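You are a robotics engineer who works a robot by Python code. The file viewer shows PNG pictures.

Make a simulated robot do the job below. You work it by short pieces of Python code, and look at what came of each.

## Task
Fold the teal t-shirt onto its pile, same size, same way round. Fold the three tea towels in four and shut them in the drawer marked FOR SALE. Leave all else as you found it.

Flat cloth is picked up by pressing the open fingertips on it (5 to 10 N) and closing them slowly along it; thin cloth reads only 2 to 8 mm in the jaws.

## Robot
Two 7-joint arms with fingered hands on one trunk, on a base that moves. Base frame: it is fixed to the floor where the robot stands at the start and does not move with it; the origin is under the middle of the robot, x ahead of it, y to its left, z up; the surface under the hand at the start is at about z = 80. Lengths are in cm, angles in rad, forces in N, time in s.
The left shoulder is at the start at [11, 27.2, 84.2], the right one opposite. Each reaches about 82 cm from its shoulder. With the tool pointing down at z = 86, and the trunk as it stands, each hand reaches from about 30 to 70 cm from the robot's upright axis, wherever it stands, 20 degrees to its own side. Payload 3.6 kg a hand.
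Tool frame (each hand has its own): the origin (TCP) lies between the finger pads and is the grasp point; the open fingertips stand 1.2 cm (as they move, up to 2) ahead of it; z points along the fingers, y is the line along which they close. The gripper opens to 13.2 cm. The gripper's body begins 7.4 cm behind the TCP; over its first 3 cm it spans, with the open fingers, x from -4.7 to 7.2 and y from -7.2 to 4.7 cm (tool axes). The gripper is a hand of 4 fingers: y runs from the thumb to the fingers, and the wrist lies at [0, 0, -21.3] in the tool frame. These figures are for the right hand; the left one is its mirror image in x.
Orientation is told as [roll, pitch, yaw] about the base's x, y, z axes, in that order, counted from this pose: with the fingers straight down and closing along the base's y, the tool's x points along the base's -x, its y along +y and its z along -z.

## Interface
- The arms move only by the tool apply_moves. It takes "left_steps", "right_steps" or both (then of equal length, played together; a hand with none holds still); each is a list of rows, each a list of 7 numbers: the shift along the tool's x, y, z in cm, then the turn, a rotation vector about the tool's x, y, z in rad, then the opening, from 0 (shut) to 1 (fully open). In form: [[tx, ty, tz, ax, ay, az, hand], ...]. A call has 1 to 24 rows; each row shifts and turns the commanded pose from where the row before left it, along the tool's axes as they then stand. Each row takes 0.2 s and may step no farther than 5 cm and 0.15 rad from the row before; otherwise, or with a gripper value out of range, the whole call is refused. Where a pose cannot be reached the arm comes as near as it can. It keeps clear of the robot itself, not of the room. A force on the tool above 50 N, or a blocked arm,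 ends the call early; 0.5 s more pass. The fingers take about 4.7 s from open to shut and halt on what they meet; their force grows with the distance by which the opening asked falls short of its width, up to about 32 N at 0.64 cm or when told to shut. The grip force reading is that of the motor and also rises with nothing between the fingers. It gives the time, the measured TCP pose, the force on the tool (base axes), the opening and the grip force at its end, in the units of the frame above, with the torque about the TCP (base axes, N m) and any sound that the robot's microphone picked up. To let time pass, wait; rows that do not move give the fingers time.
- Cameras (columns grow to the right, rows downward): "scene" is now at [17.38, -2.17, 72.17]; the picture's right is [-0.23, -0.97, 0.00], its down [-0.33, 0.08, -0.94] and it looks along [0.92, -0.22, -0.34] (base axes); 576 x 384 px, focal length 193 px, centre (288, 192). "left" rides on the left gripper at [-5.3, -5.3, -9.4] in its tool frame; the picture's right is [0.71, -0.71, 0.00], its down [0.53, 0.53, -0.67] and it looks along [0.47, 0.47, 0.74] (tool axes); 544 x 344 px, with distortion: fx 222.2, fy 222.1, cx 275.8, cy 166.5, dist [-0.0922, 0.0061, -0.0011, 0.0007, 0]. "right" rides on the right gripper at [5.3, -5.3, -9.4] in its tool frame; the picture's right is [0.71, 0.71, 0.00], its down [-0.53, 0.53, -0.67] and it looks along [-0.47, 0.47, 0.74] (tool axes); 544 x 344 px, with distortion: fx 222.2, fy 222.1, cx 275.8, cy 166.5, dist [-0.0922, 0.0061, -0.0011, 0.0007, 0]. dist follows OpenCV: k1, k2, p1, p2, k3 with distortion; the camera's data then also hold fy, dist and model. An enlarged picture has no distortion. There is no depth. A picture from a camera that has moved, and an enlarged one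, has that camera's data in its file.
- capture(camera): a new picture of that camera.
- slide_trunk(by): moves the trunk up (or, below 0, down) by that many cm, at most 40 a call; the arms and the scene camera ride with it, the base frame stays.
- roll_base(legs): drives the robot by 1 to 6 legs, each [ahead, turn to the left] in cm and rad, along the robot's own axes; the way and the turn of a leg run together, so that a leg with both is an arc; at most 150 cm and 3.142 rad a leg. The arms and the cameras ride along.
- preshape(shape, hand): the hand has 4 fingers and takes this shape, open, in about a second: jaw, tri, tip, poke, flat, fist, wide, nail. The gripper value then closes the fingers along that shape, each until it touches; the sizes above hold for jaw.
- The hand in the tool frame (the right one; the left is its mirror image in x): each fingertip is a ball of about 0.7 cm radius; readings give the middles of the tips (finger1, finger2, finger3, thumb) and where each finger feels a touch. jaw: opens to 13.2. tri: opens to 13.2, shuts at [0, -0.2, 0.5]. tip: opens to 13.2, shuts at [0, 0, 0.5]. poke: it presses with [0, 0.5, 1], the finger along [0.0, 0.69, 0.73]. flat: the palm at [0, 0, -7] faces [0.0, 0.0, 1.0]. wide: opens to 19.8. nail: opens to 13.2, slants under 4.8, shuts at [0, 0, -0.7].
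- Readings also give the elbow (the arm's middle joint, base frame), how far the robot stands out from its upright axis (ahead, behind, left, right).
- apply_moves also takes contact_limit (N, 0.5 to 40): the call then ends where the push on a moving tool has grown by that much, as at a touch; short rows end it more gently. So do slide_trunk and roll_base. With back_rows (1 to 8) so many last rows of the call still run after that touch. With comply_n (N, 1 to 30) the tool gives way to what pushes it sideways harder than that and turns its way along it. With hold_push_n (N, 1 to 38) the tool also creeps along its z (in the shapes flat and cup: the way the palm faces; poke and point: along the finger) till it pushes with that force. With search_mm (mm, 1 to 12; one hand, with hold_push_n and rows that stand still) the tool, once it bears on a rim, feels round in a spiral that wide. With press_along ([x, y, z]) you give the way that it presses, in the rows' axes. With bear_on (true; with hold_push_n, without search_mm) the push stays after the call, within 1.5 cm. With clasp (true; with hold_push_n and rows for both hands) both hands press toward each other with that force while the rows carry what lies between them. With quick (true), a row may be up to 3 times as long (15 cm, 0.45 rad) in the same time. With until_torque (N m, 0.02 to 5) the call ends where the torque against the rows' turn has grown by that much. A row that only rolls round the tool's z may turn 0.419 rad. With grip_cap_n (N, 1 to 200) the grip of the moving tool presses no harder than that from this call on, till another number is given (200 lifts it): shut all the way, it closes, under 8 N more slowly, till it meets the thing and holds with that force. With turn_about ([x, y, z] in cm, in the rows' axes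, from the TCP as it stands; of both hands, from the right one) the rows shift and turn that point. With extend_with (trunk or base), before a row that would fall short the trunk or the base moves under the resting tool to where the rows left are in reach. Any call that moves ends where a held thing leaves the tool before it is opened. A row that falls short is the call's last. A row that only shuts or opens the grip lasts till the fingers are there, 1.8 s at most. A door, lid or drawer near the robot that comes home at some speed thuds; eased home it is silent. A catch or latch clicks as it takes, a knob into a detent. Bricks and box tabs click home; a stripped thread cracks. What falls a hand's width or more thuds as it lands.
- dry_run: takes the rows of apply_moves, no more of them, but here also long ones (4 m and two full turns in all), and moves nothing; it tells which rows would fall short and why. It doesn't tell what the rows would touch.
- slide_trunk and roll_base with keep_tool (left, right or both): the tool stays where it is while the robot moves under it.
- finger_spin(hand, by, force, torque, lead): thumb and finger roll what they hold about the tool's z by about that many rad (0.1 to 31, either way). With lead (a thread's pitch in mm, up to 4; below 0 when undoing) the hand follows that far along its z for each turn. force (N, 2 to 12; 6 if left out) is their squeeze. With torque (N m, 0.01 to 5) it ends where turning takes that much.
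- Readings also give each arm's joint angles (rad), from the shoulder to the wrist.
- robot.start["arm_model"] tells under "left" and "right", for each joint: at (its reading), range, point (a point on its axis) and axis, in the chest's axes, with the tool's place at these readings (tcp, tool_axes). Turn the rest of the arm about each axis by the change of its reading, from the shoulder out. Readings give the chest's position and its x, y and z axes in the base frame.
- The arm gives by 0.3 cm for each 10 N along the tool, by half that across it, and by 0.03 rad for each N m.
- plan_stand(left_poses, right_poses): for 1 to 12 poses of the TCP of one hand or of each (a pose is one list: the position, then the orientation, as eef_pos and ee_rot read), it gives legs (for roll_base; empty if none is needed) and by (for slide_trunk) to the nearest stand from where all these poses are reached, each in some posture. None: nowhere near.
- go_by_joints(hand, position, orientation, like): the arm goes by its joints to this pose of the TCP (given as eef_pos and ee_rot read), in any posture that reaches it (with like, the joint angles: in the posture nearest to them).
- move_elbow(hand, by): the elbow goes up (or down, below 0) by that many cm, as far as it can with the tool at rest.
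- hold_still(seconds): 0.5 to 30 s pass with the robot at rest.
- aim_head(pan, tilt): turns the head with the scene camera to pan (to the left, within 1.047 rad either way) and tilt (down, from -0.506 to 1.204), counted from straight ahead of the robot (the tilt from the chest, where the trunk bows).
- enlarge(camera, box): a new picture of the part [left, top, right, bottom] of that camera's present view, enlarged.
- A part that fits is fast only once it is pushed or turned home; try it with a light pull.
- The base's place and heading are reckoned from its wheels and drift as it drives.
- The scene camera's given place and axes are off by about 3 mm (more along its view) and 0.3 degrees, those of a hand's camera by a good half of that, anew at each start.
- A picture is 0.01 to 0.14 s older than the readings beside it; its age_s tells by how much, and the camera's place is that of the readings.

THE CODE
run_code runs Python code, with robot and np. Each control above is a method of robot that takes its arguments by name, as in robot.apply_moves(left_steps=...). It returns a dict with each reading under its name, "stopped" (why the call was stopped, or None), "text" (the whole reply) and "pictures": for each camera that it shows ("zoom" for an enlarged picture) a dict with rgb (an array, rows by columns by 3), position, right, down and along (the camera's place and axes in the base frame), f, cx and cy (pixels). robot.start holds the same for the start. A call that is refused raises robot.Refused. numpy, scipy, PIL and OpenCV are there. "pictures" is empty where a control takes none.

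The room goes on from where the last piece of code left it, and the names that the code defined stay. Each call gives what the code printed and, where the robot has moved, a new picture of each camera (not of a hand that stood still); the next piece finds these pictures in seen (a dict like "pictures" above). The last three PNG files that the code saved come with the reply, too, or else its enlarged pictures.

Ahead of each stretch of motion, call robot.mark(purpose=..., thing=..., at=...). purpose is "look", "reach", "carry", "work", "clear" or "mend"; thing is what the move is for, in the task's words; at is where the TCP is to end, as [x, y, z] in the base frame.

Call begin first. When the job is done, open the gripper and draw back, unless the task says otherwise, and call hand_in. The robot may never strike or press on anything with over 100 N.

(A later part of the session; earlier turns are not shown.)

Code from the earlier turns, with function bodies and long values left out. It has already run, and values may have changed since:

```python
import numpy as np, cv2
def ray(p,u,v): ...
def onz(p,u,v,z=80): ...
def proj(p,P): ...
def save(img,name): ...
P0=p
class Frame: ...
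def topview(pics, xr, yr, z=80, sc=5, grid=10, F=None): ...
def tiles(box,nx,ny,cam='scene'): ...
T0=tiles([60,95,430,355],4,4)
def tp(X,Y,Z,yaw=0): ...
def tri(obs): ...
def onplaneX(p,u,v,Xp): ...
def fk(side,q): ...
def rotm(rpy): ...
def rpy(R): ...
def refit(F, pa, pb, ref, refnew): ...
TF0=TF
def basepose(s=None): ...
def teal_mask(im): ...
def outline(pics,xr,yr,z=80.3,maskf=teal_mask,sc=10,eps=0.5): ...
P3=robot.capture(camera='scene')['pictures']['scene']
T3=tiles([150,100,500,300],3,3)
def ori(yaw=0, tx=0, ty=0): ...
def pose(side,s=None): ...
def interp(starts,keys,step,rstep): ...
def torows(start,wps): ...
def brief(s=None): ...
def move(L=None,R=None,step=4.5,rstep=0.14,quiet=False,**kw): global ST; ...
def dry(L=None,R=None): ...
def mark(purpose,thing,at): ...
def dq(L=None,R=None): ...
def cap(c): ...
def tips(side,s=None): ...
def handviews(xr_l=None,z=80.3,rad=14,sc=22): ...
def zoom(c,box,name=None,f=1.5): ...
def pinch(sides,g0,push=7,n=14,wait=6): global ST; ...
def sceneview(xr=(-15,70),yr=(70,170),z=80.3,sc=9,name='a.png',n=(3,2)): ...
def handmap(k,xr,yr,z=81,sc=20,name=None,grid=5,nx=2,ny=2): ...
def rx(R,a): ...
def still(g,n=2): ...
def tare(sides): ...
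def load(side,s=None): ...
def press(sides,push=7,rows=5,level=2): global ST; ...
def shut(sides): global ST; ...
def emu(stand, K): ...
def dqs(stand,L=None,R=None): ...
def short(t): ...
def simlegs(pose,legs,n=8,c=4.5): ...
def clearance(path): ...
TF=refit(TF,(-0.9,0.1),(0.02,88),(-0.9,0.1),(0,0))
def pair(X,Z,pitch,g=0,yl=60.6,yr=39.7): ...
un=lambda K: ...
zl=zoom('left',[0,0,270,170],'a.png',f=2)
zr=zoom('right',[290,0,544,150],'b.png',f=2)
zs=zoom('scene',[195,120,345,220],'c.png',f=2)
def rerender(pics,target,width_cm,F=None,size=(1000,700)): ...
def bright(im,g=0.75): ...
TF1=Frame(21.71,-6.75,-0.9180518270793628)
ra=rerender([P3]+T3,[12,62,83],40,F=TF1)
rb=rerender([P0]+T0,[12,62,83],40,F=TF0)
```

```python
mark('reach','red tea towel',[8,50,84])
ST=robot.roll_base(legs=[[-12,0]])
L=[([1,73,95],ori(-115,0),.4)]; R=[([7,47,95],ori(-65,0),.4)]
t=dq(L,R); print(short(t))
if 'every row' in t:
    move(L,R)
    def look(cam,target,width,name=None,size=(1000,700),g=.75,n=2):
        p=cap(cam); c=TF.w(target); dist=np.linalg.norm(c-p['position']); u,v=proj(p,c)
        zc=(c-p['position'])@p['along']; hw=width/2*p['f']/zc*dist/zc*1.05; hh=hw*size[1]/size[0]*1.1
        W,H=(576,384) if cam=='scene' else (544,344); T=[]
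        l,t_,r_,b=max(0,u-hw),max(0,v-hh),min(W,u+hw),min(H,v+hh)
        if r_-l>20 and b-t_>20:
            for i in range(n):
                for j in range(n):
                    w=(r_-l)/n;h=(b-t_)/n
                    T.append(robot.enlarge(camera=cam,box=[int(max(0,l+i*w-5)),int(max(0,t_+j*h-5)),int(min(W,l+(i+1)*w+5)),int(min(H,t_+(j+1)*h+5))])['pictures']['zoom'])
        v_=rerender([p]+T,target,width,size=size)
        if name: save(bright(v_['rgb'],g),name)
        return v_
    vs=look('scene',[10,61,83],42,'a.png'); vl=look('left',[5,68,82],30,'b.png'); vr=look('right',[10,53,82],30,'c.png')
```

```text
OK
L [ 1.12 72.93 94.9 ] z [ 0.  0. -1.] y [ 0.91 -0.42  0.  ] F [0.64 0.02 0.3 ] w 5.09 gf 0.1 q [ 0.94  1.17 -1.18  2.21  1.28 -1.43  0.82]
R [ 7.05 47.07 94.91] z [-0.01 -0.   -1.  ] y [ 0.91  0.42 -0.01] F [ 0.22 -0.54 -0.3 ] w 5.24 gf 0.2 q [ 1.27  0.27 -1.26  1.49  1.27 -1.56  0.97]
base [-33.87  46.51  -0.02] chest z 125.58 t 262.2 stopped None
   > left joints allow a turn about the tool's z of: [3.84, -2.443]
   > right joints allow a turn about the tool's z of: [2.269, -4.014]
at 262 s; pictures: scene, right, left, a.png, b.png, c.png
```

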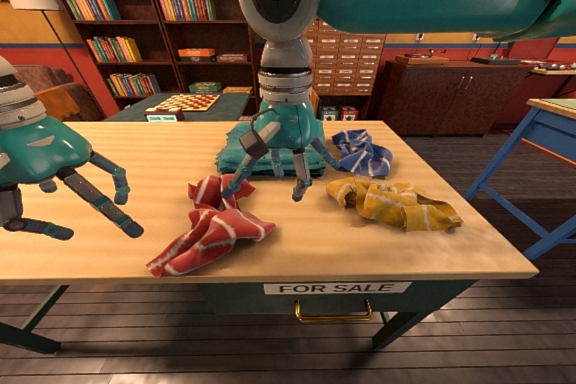

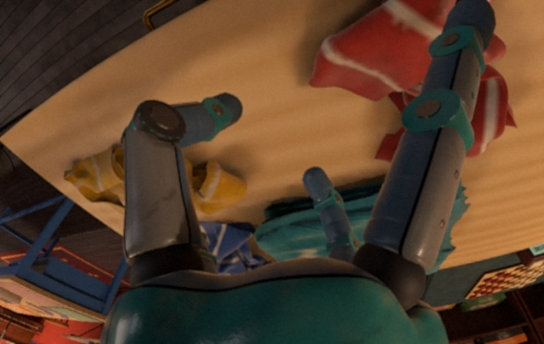

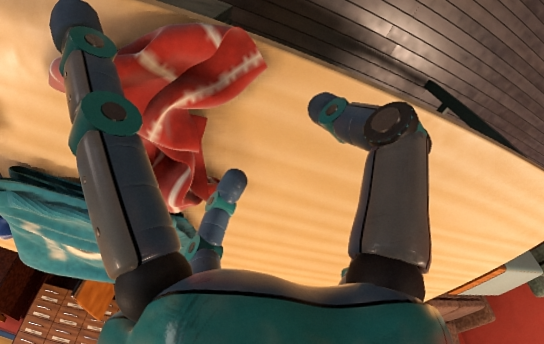

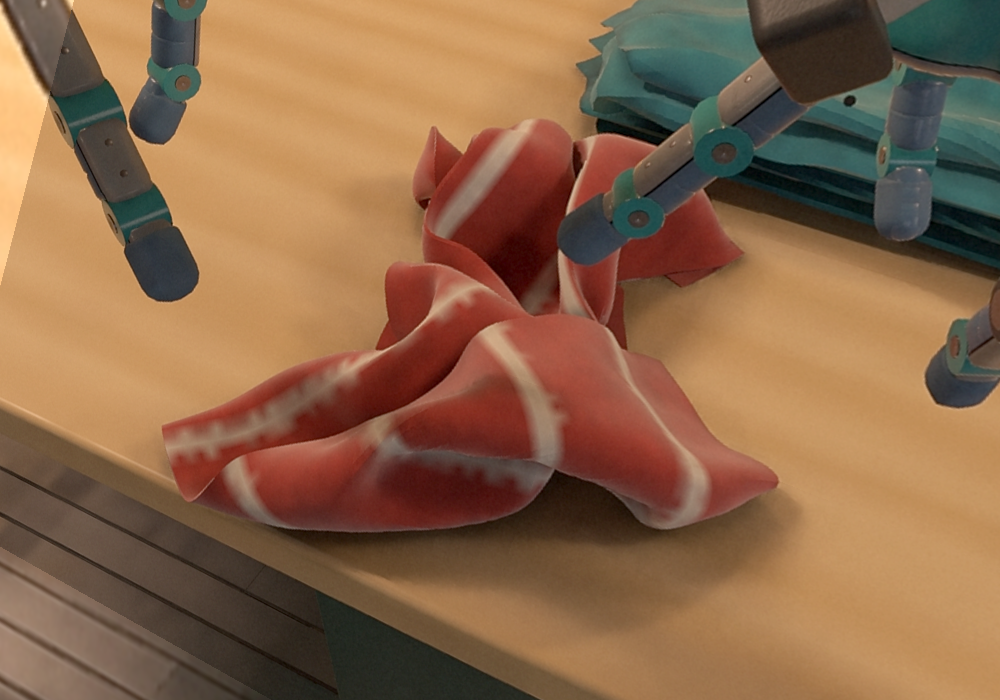

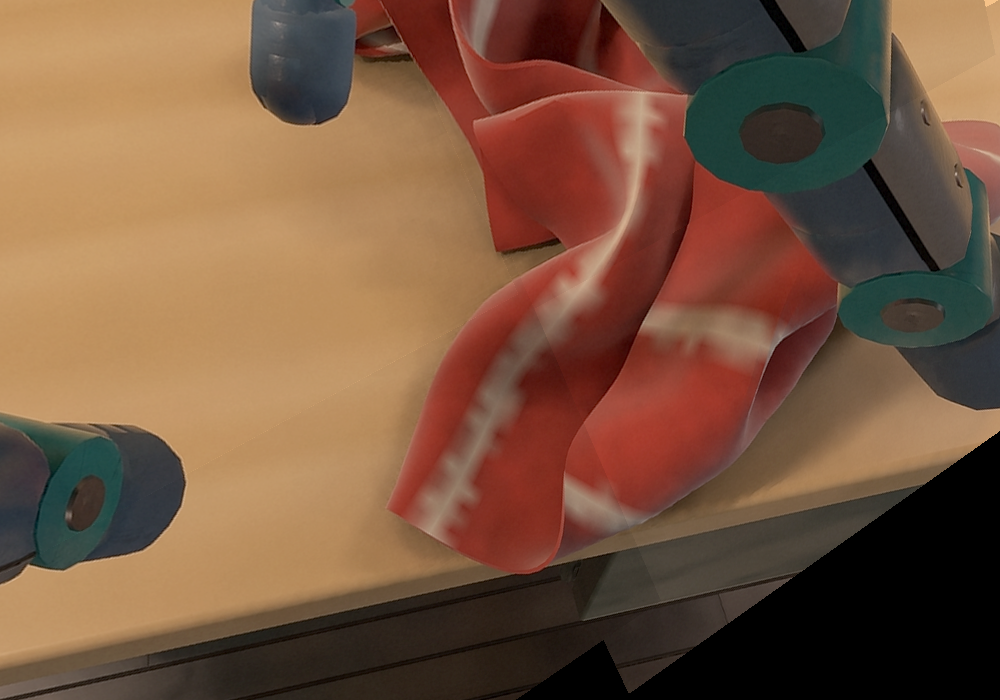

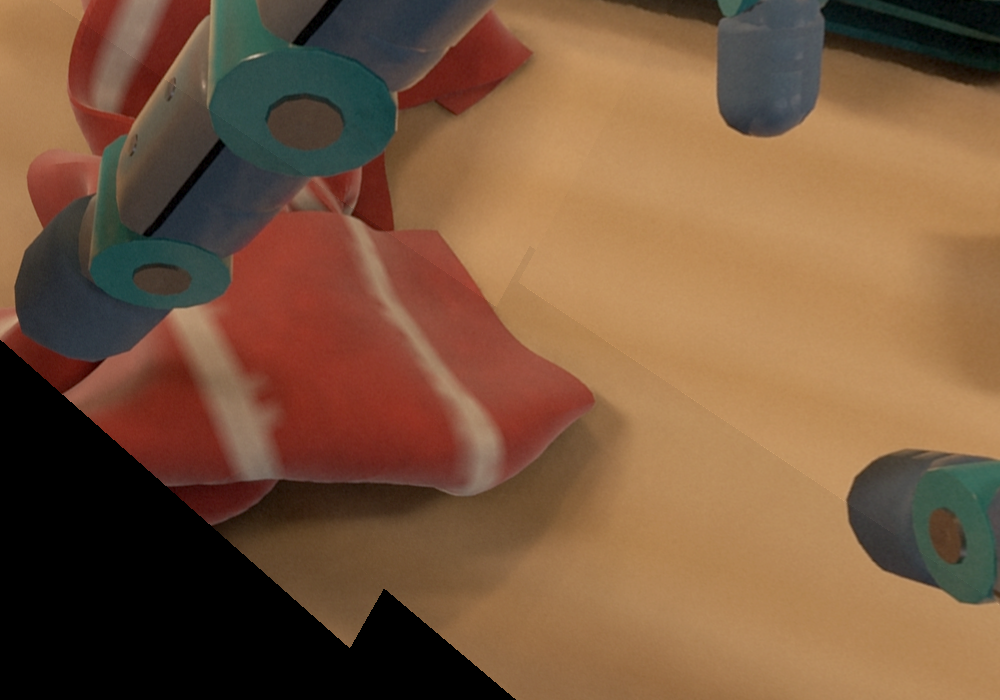

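```python
def T3d(*obs):
    X,e=tri(list(obs)); X=TF.t(X); print(X,e); return X
T3d((vs,163,425),(vl,388,508)); T3d((vs,190,498),(vl,540,570)); T3d((vs,168,445),(vl,432,533))
T3d((vs,778,482),(vr,594,399)); T3d((vs,662,527),(vr,470,493)); T3d((vs,661,360),(vr,438,232)); T3d((vs,680,287),(vr,456,114)); T3d((vs,745,254),(vr,532,51))
save(topview([vs],(-5,30),(42,80),z=82,sc=22,grid=5),'a.png')
```

```text
[ 1.11 72.05 81.32] [0. 0.]
[-1.55 68.3  81.8 ] [0.01 0.01]
[ 0.13 70.93 81.63] [0.07 0.07]
[ 9.51 49.28 81.87] [0.63 0.63]
[ 5.67 52.16 81.71] [0.29 0.29]
[12.38 55.24 83.43] [0.53 0.53]
[15.71 55.8  84.68] [0.54 0.54]
[17.82 53.95 85.73] [0.68 0.68]
at 262 s; pictures: a.png
```

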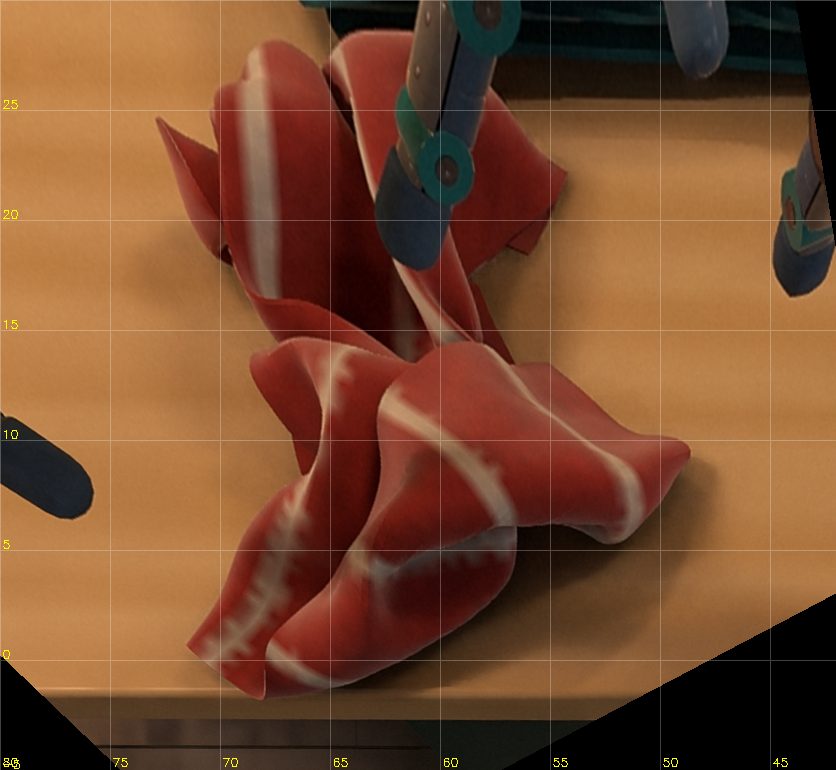

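```python
L=[([2.5,70.5,88],ori(-45),.26),([2.7,70.1,84.5],ori(-37),.26)]; R=[([8.4,50.5,88],ori(-88),.34),([8.5,51,84.5],ori(-90),.34)]
t=dq(L+[([2.7,70.1,81.6],ori(-37),.26)],R+[([8.5,51,81.2],ori(-90),.34)]); print(short(t))
if 'every row' in t:
    move(L,R)
    save(handviews(z=81.5,rad=9,sc=33),'a.png')
```

```text
OK
L [ 2.64 70.2  84.49] z [ 0.  0. -1.] y [0.6 0.8 0. ] F [-0.12  0.84 -0.4 ] w 3.38 gf 0.2 q [ 0.72  0.91 -1.14  1.95  1.01 -1.41  2.09]
R [ 8.57 50.98 84.47] z [ 0.  0. -1.] y [1. 0. 0.] F [ 0.3 -0.6 -0.2] w 4.45 gf 0.1 q [ 1.15  0.04 -1.33  1.08  1.13 -1.37  1.24]
base [-33.87  46.51  -0.02] chest z 125.67 t 264.7 stopped None
   > left joints allow a turn about the tool's z of: [5.411, -1.571]
   > right joints allow a turn about the tool's z of: [1.92, -4.189]
at 265 s; pictures: scene, right, left, a.png
```

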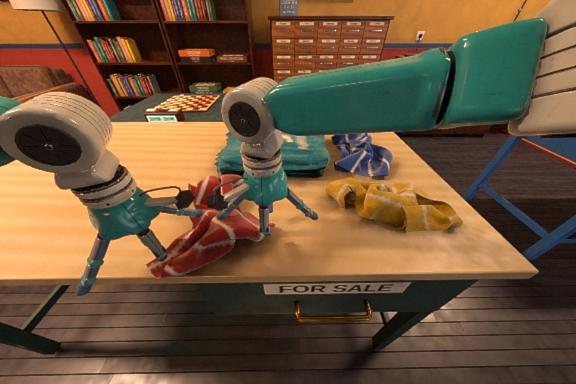

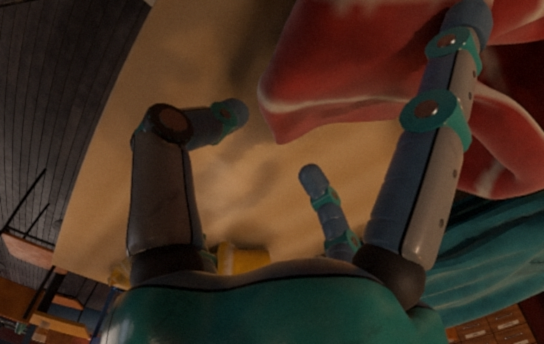

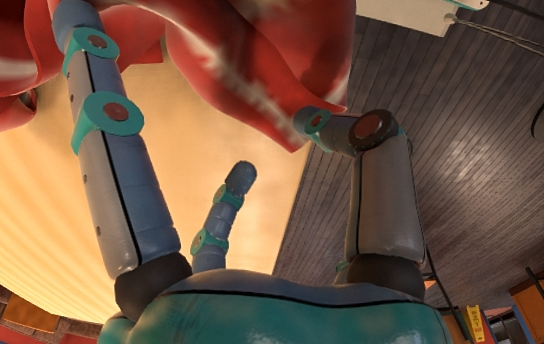

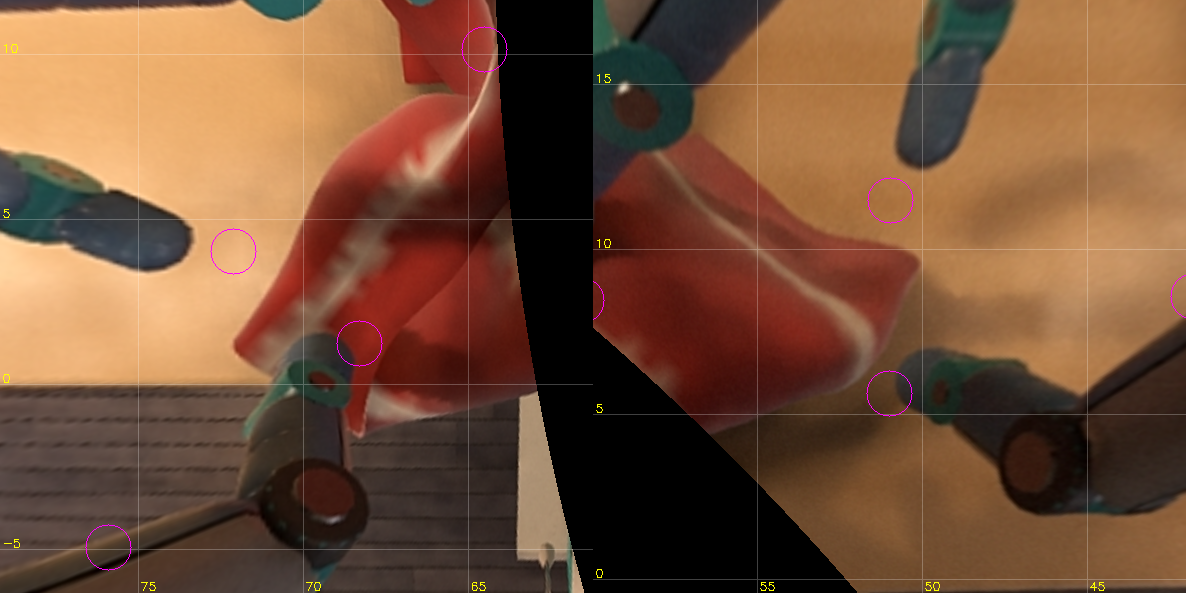

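```python
move(L=[([2.6,70.1,83],ori(-37),.26),([2.6,70.1,81.55],ori(-37),.26)],R=[([8.1,52.3,83.5],ori(-90),.38),([8.1,52.3,81.1],ori(-90),.38)],step=1.3)
shut(['left','right'])
mark('work','red tea towel, spread',[8,48,125])
move(L=[([3,71,87],ori(-45),0),([6,73,97],ori(-65,5),0)],R=[([8,51.5,87],ori(-90),0),([8,50,97],ori(-90,5),0)],step=2.2)
vs=look('scene',[10,61,90],55,'a.png')
```

```text
L [ 2.64 70.03 81.54] z [-0. -0. -1.] y [ 0.6  0.8 -0. ] F [0.32 0.26 0.3 ] w 3.38 gf 0.1 q [ 0.68  0.86 -1.17  1.88  0.97 -1.37  2.07]
R [ 8.11 52.27 81.16] z [ 0.    0.01 -1.  ] y [1. 0. 0.] F [ 0.44 -0.58  0.4 ] w 5.02 gf 0.1 q [ 1.11 -0.05 -1.35  0.93  1.1  -1.3   1.19]
base [-33.87  46.51  -0.02] chest z 125.67 t 266.1 stopped None
   > left joints allow a turn about the tool's z of: [5.76, -2.094]
   > right joints allow a turn about the tool's z of: [1.92, -4.189]
L [ 2.7  70.01 81.8 ] z [ 0. -0. -1.] y [0.6 0.8 0. ] F [ 0.82 -0.24  5.  ] w 0.0 gf 31.8 q [ 0.68  0.87 -1.16  1.88  0.97 -1.37  2.07]
R [ 8.08 52.41 81.49] z [ 0.    0.01 -1.  ] y [1. 0. 0.] F [-0.16  0.12  6.8 ] w 0.0 gf 31.9 q [ 1.12 -0.05 -1.35  0.93  1.1  -1.31  1.2 ]
base [-33.87  46.51  -0.02] chest z 125.67 t 269.4 stopped None
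   > left_touch: [-, [0.0, 0.77, 1.67], -, -]
   > right_touch: [-, [-0.01, 0.76, 1.61], -, -]
   > left joints allow a turn about the tool's z of: [5.76, -2.094]
   > right joints allow a turn about the tool's z of: [1.92, -4.189]
left [[-8.33, 0.02, 0.12], [0.01, 0.55, 1.05], [7.63, 0.0, 0.42], [0.08, -0.47, 0.59]]
right [[8.62, 0.05, -0.11], [0.0, 0.4, 0.84], [-7.91, -0.04, 0.21], [-0.03, -0.6, 0.65]]
L [ 5.99 73.   96.76] z [ 0.08  0.   -1.  ] y [0.9  0.42 0.08] F [ 0.26 -0.32 -0.2 ] w 0.0 gf 32.1 q [ 0.92  1.12 -1.05  2.11  1.24 -1.49  1.61]
R [ 8.08 50.02 96.68] z [ 0.08 -0.01 -1.  ] y [1.   0.   0.08] F [ 0.42 -0.44 -0.1 ] w 0.0 gf 31.6 q [ 1.3   0.19 -1.22  1.44  1.18 -1.6   1.44]
base [-33.87  46.51  -0.02] chest z 125.61 t 271.8 stopped None
   > left joints allow a turn about the tool's z of: [4.712, -1.571]
   > right joints allow a turn about the tool's z of: [1.92, -4.363]
at 272 s; pictures: scene, right, left, a.png
```

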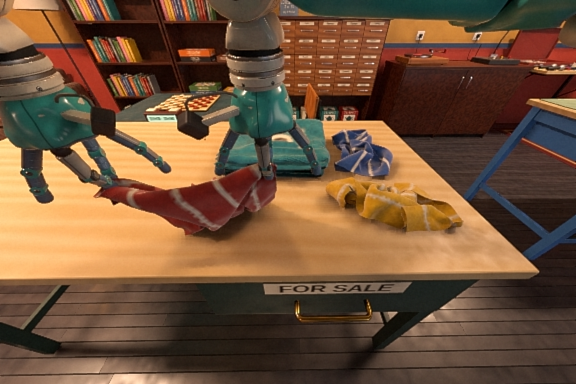

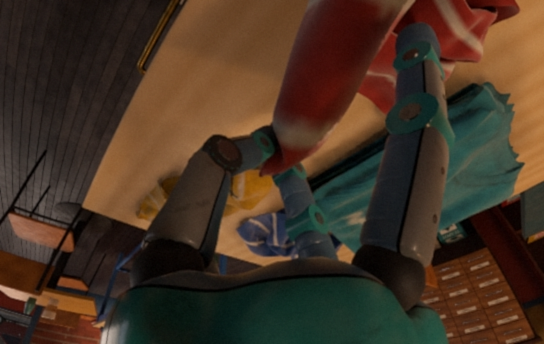

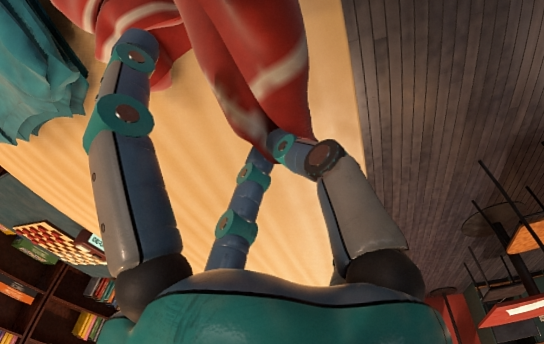

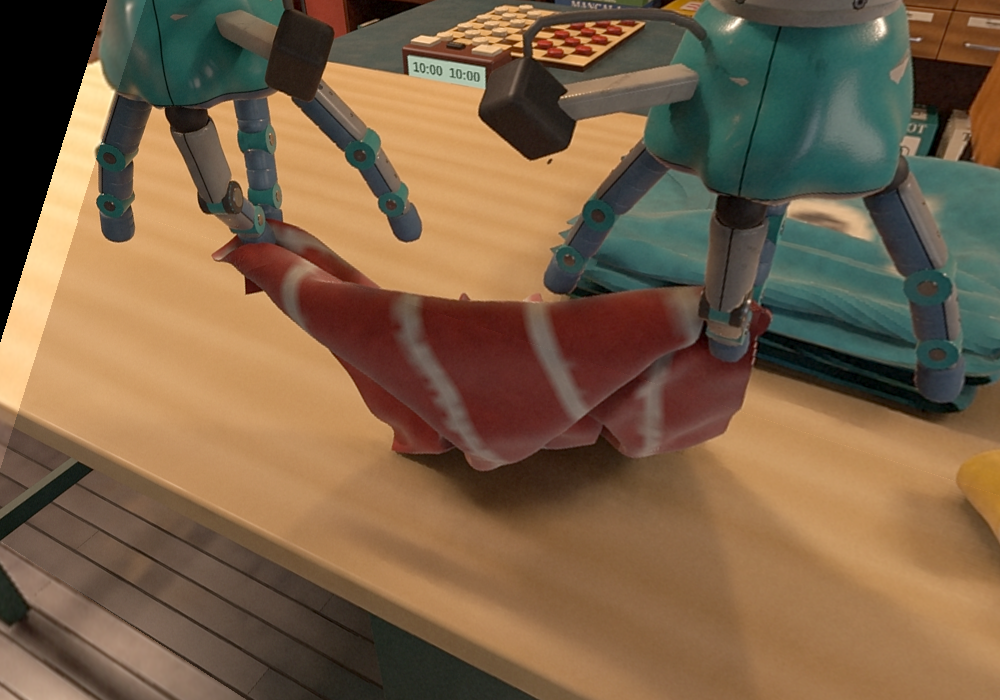

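```python
L=[([11,74,112],ori(-80,15),0),([14,74.5,132],ori(-85,35),0)]; R=[([11,49,112],ori(-90,15),0),([14,47.5,132],ori(-90,35),0)]
t=dq(L,R); print(short(t))
if 'every row' in t:
    move(L,R,step=3)
    ST=robot.aim_head(pan=0.25,tilt=0.3)
    vs=look('scene',[14,61,108],80,'a.png',size=(900,900))
```

```text
OK
L [ 13.98  74.58 132.02] z [ 0.57 -0.01 -0.82] y [0.82 0.09 0.57] F [-0.3 -0.9 -0.1] w 0.0 gf 32.4 q [ 1.52  1.29 -0.74  1.98  1.49 -1.74  1.11]
R [ 14.    47.3  131.97] z [ 0.57  0.   -0.82] y [ 0.82 -0.    0.57] F [ 0.82  0.26 -0.6 ] w 0.0 gf 32.1 q [ 1.94  0.47 -1.05  1.52  1.34 -1.77  1.4 ]
base [-33.87  46.51  -0.02] chest z 125.6 t 275.1 stopped None
   > left joints allow a turn about the tool's z of: [4.014, -1.92]
   > right joints allow a turn about the tool's z of: [1.571, -4.363]
at 277 s; pictures: scene, right, left, a.png
```

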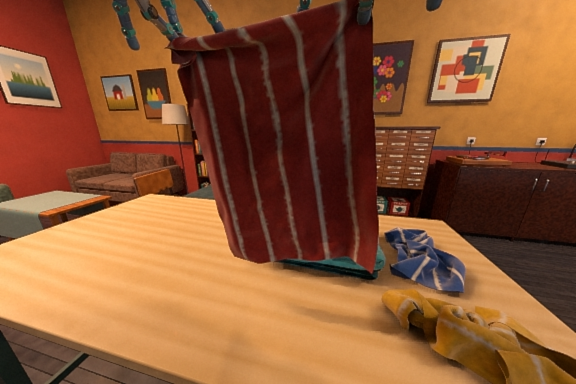

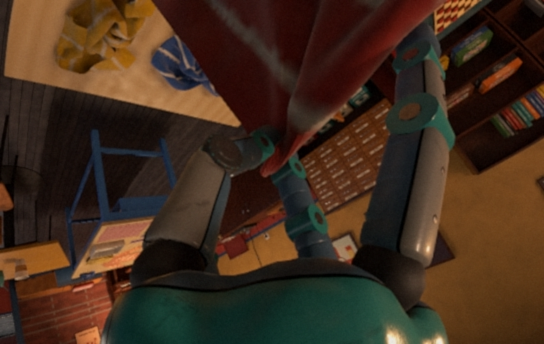

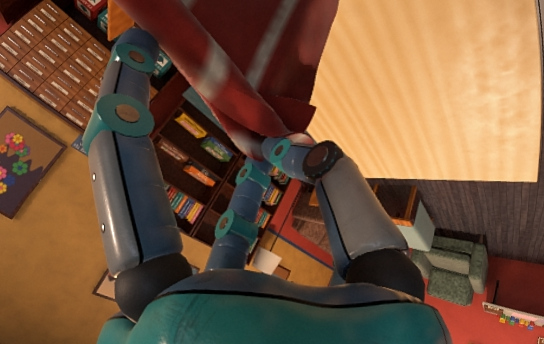

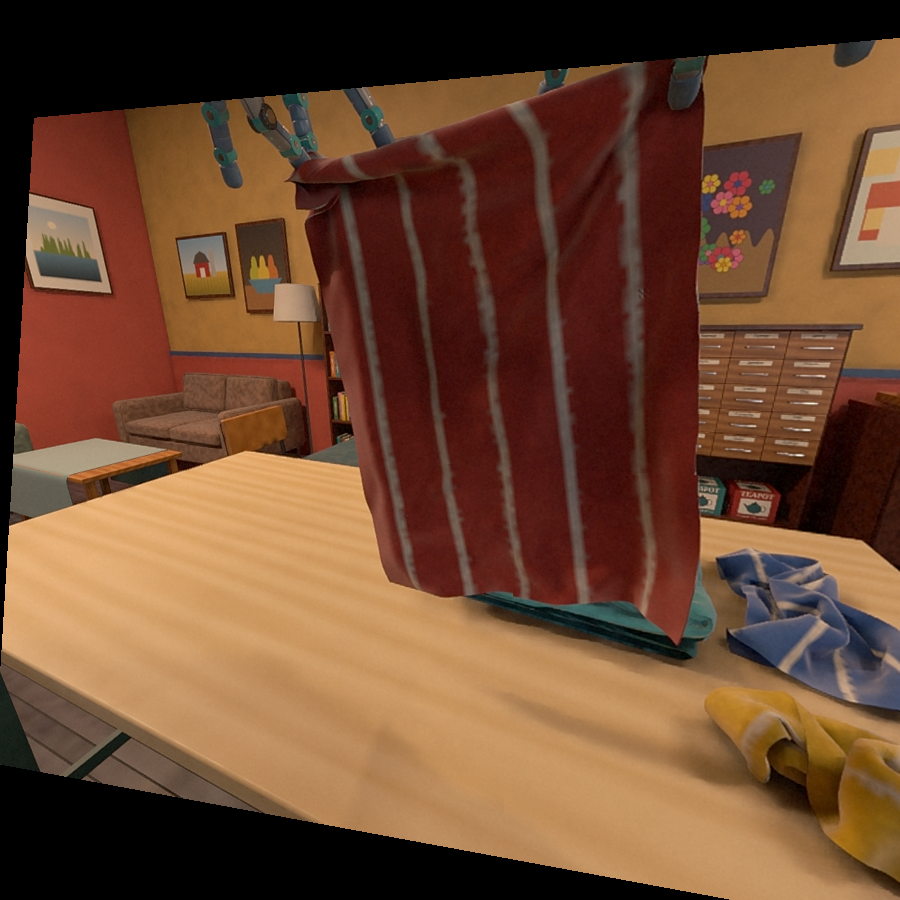

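```python
for uv in [(390,582),(470,596),(585,603),(640,607),(678,645),(700,400),(345,400),(706,60),(287,180)]: print(uv,onplaneX(vs,*uv,14.3))
zoom('left',[130,0,400,200],'a.png'); zoom('right',[150,0,420,200],'b.png'); look('scene',[14,61,128],36,'c.png',size=(1000,500));
```

```text
(390, 582) [14.3  68.03 92.43]
(470, 596) [14.3  59.   93.16]
(585, 603) [14.3  48.44 95.35]
(640, 607) [14.3  44.19 96.17]
(678, 645) [14.3  41.02 93.42]
(700, 400) [ 14.3   42.57 113.49]
(345, 400) [ 14.3   72.06 111.77]
(706, 60) [ 14.3   45.29 132.96]
(287, 180) [ 14.3   76.4  130.78]
at 278 s; pictures: a.png, b.png, c.png
```

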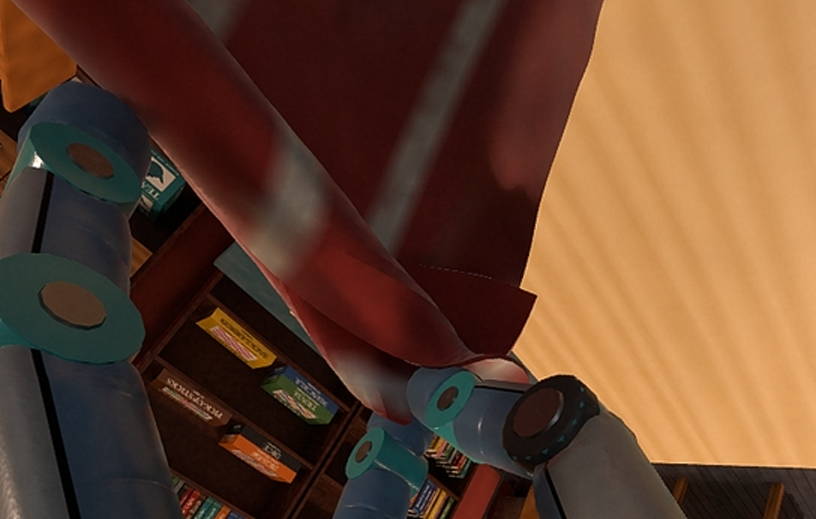

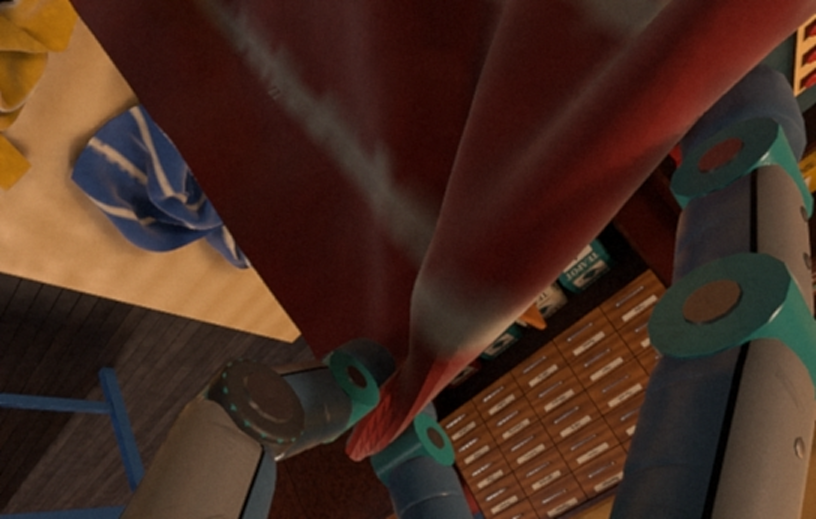

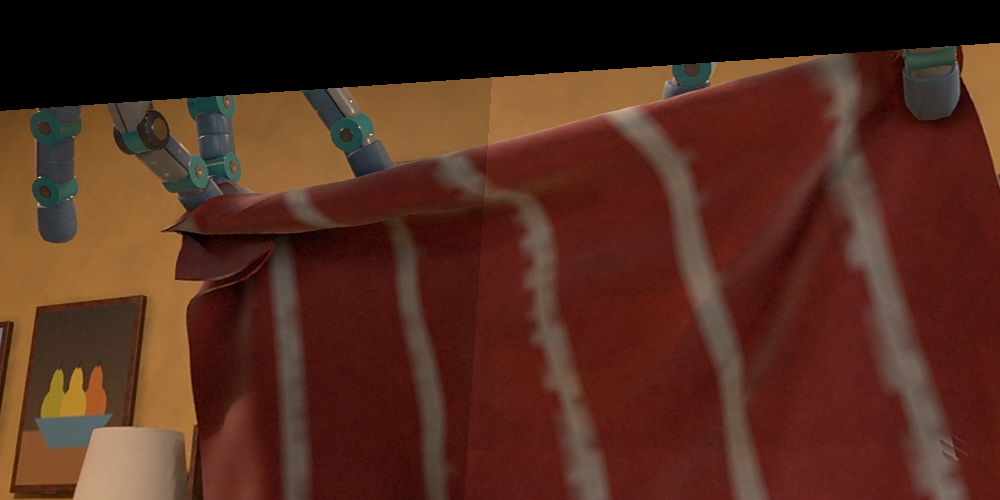

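```python
b=basepose()
def probe(x,z,pitch,off,yawl=-90,yawr=-90,dz=0):
    L=[([b[0]+48,b[1]+14+off,max(z,100)],ori((yawl-90)/2,30),0),([b[0]+48,b[1]+14+off,max(z,100)],ori(yawl,30),0),([b[0]+x,b[1]+14+off,z-dz],ori(yawl,pitch),0)]
    R=[([b[0]+48,b[1]-14+off,max(z,100)],ori((yawr-90)/2,30),0),([b[0]+48,b[1]-14+off,max(z,100)],ori(yawr,30),0),([b[0]+x,b[1]-14+off,z-dz],ori(yawr,pitch),0)]
    return short(dq(L,R))
for yl,yr in ((-90,-90),(-270,90)):
  for x,z,pitch in [(36,122,10),(36,122,25),(40,122,25),(36,85,50),(36,85,65),(33,81.5,0),(60,103,50)]:
    print(yl,x,z,pitch,[probe(x,z,pitch,off,yl,yr) for off in (0,10)])
```

```text
-90 36 122 10 ['OK', 'OK']
-90 36 122 25 ['OK', 'OK']
-90 40 122 25 ['OK', 'OK']
-90 36 85 50 ['OK', 'OK']
-90 36 85 65 ['OK', 'OK']
-90 33 81.5 0 ['OK', 'OK']
-90 60 103 50 ['OK', 'OK']
-270 36 122 10 ['OK', 'OK']
-270 36 122 25 ['OK', 'OK']
-270 40 122 25 ['OK', 'OK']
-270 36 85 50 ['OK', 'OK']
-270 36 85 65 ['OK', 'OK']
-270 33 81.5 0 ['OK', 'OK']
-270 60 103 50 ['OK', 'OK']
at 278 s; pictures: scene
```

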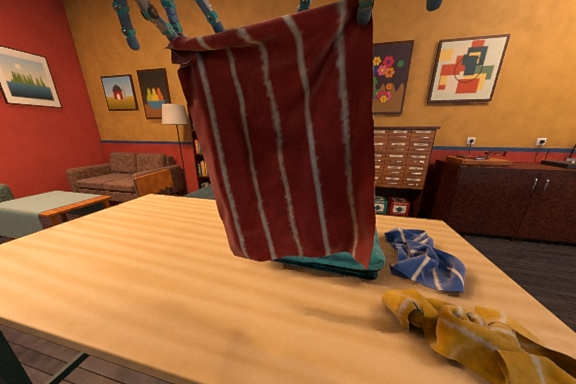

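```python
ST=robot.aim_head(pan=0.25,tilt=0.65)
def K2(xl,yl,zl,xr,yr,zr,pitch,g=0,yawl=-88,yawr=-90): return ([xl,yl,zl],ori(yawl,pitch),g),([xr,yr,zr],ori(yawr,pitch),g)
K=[K2(5,77,125,5,50,122,25),K2(4.5,77,120,4.5,50,117.5,22),K2(10,77,116,10,50,113.5,28),K2(17,77,109,17,50,106.5,35),K2(22.5,77,102,22.5,50,99.5,40),K2(22,77,95,22,50,93,35),K2(19,77,89,19,50,88,25)]
t=dq(*un(K)); print(short(t))
if 'every row' in t:
    move(*un(K),step=2,quiet=True)
    ST=robot.apply_moves(left_steps=still(.31,1),right_steps=still(.31,1))
    mark('reach','red tea towel, true corners',[6,48,82])
    L=[([17,79,95],ori(-130,10),.31),([8,80,100],ori(-225,0),.31)]; R=[([17,48,95],ori(-50,10),.31),([8,43,100],ori(45,0),.31)]
    t=dq(L,R); print(short(t))
    move(L,R)
    V=sceneview(z=80.3,xr=(-5,35),yr=(35,90),sc=18,n=(2,2))
    look('scene',[10,62,82],50,'b.png');
```

```text
OK
OK
L [  8.03  79.91 100.04] z [-0. -0. -1.] y [-0.71 -0.71  0.  ] F [0.04 0.22 0.2 ] w 4.14 gf 0.1 q [ 1.11  1.32 -1.21  1.97  1.52 -1.38 -1.45]
R [  8.08  42.97 100.04] z [-0.01 -0.   -1.  ] y [-0.71  0.7   0.  ] F [ 0.48 -0.36 -0.4 ] w 4.14 gf 0.1 q [ 1.53  0.48 -1.47  1.63  1.58 -1.37 -0.94]
base [-33.87  46.51  -0.02] chest z 125.47 t 292.9 stopped None
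   > left joints allow a turn about the tool's z of: [1.571, -4.363]
   > right joints allow a turn about the tool's z of: [3.84, -1.92]
at 293 s; pictures: scene, right, left, a.png, b.png
```

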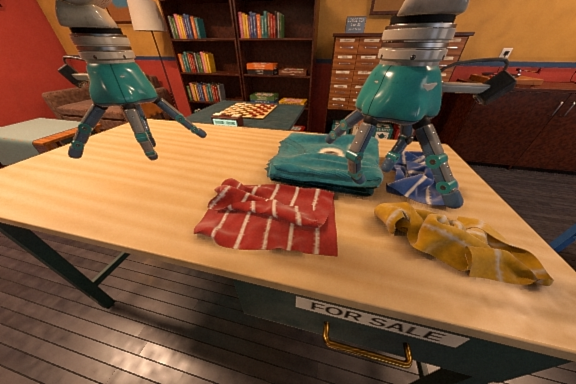

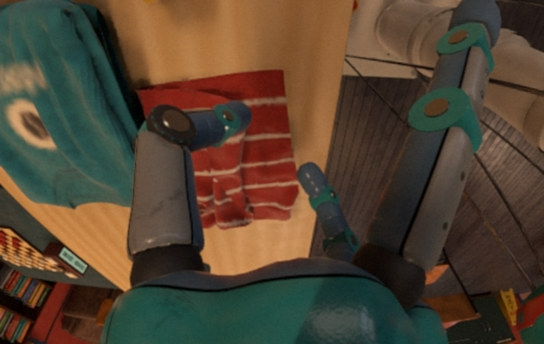

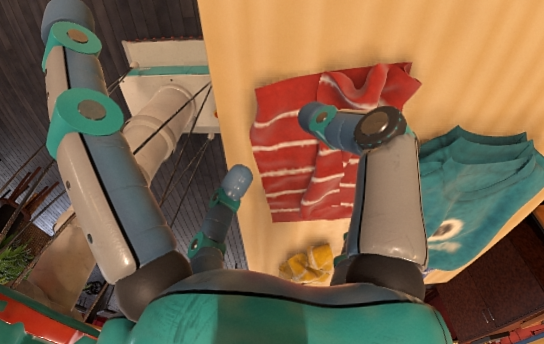

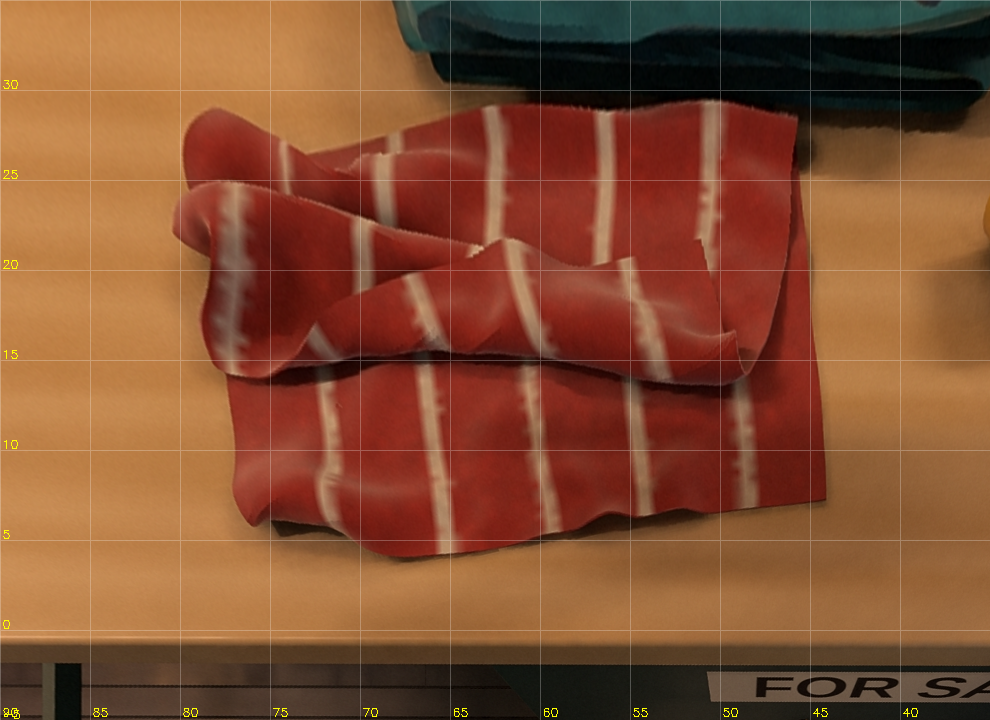

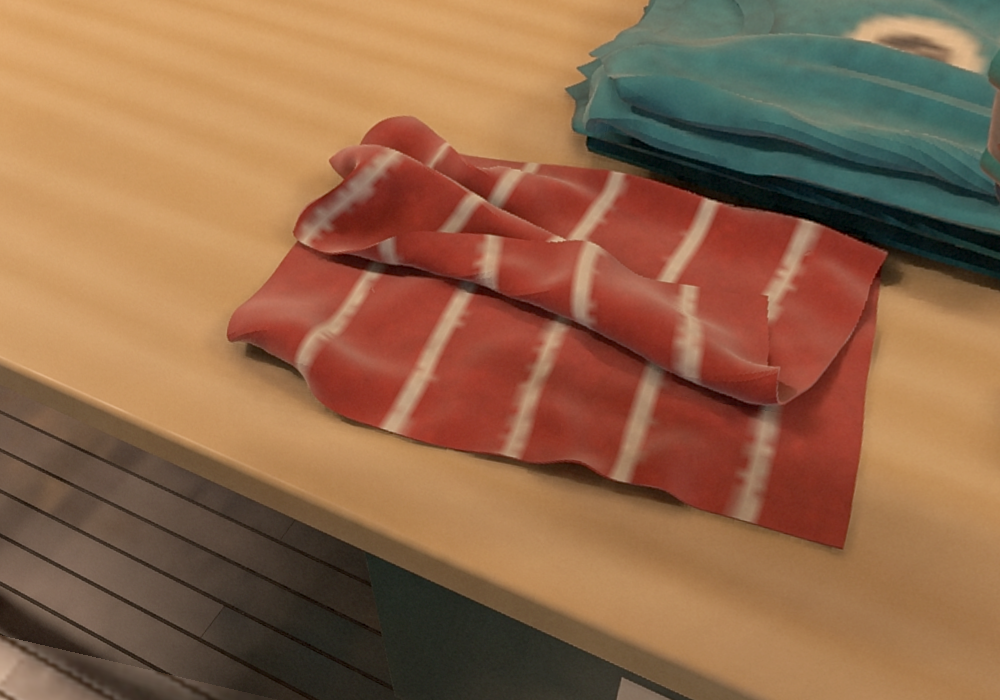

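```python
look('scene',[7,73,81],16,'a.png',n=1); look('left',[7,73,81],16,'b.png',n=1); look('right',[7,73,81],16,'c.png',n=1);
```

```text
at 293 s; pictures: a.png, b.png, c.png
```

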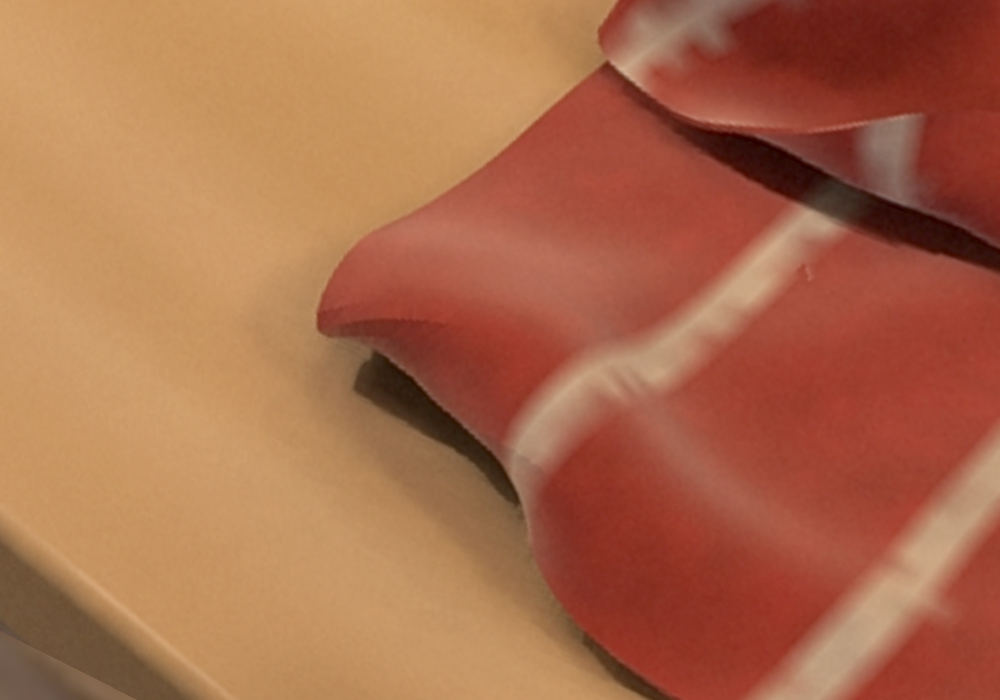

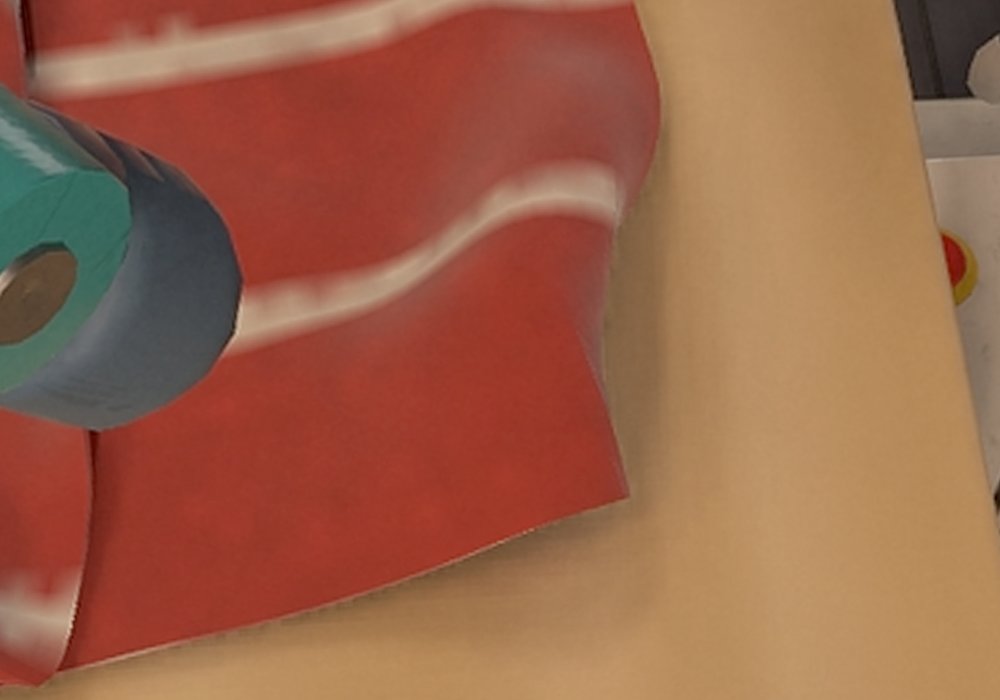

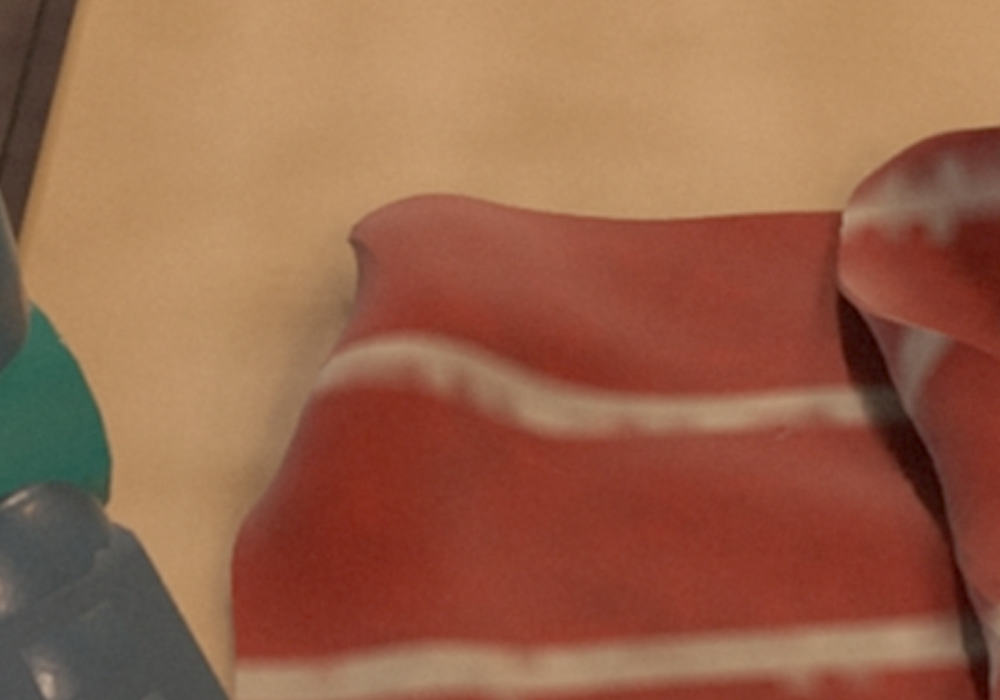

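```python
YL,YR=-270,90
L=[([8,76,88],rx(ori(YL+8),-.12),.31),([7.6,74.6,82.3],rx(ori(YL+5),-.15),.31)]; R=[([8,45.5,90],ori(YR-10),.31),([8.8,46.6,85],ori(YR+5),.31)]
t=dq(L,R); print(short(t))
move(L,R,step=3,quiet=True); tare(['left','right'])
ST=robot.apply_moves(left_steps=still(.31,4),hold_push_n=2.5); print(load('left'),pose('left')[0])
ST=robot.apply_moves(left_steps=[[0,-.9,.9*.15,0,0,0,.31]]*5,hold_push_n=2.5); print(load('left'),pose('left')[0])
move(L=[([10,75,85],ori(YL+5),.31)],step=2)
save(handviews(z=80.2,rad=9,sc=33),'a.png'); look('scene',[9,72,81],22,'b.png',n=1);
```

```text
OK
(np.float64(0.9481091795629297), np.float64(-11.030782454437626), np.float64(0.6166984514411625)) [ 7.57 74.66 81.85]
(np.float64(12.932990549672914), np.float64(-2.831829679851261), np.float64(0.10141337690925287)) [11.93 74.97 81.5 ]
L [10.02 75.04 84.47] z [-0.01  0.   -1.  ] y [-1.   -0.09  0.01] F [-0.1  0.7  0. ] w 4.22 gf 0.1 q [ 0.96  0.97 -1.37  1.67  1.26 -1.19 -2.1 ]
R [ 8.85 46.56 84.99] z [-0.  0. -1.] y [-1.   -0.08  0.  ] F [0.56 0.08 0.  ] w 4.14 gf 0.0 q [ 1.32  0.21 -1.62  1.25  1.41 -1.18 -1.9 ]
base [-33.87  46.51  -0.02] chest z 125.67 t 298.3 stopped None
   > left joints allow a turn about the tool's z of: [0.873, -6.283]
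at 298 s; pictures: scene, right, left, a.png, b.png
```

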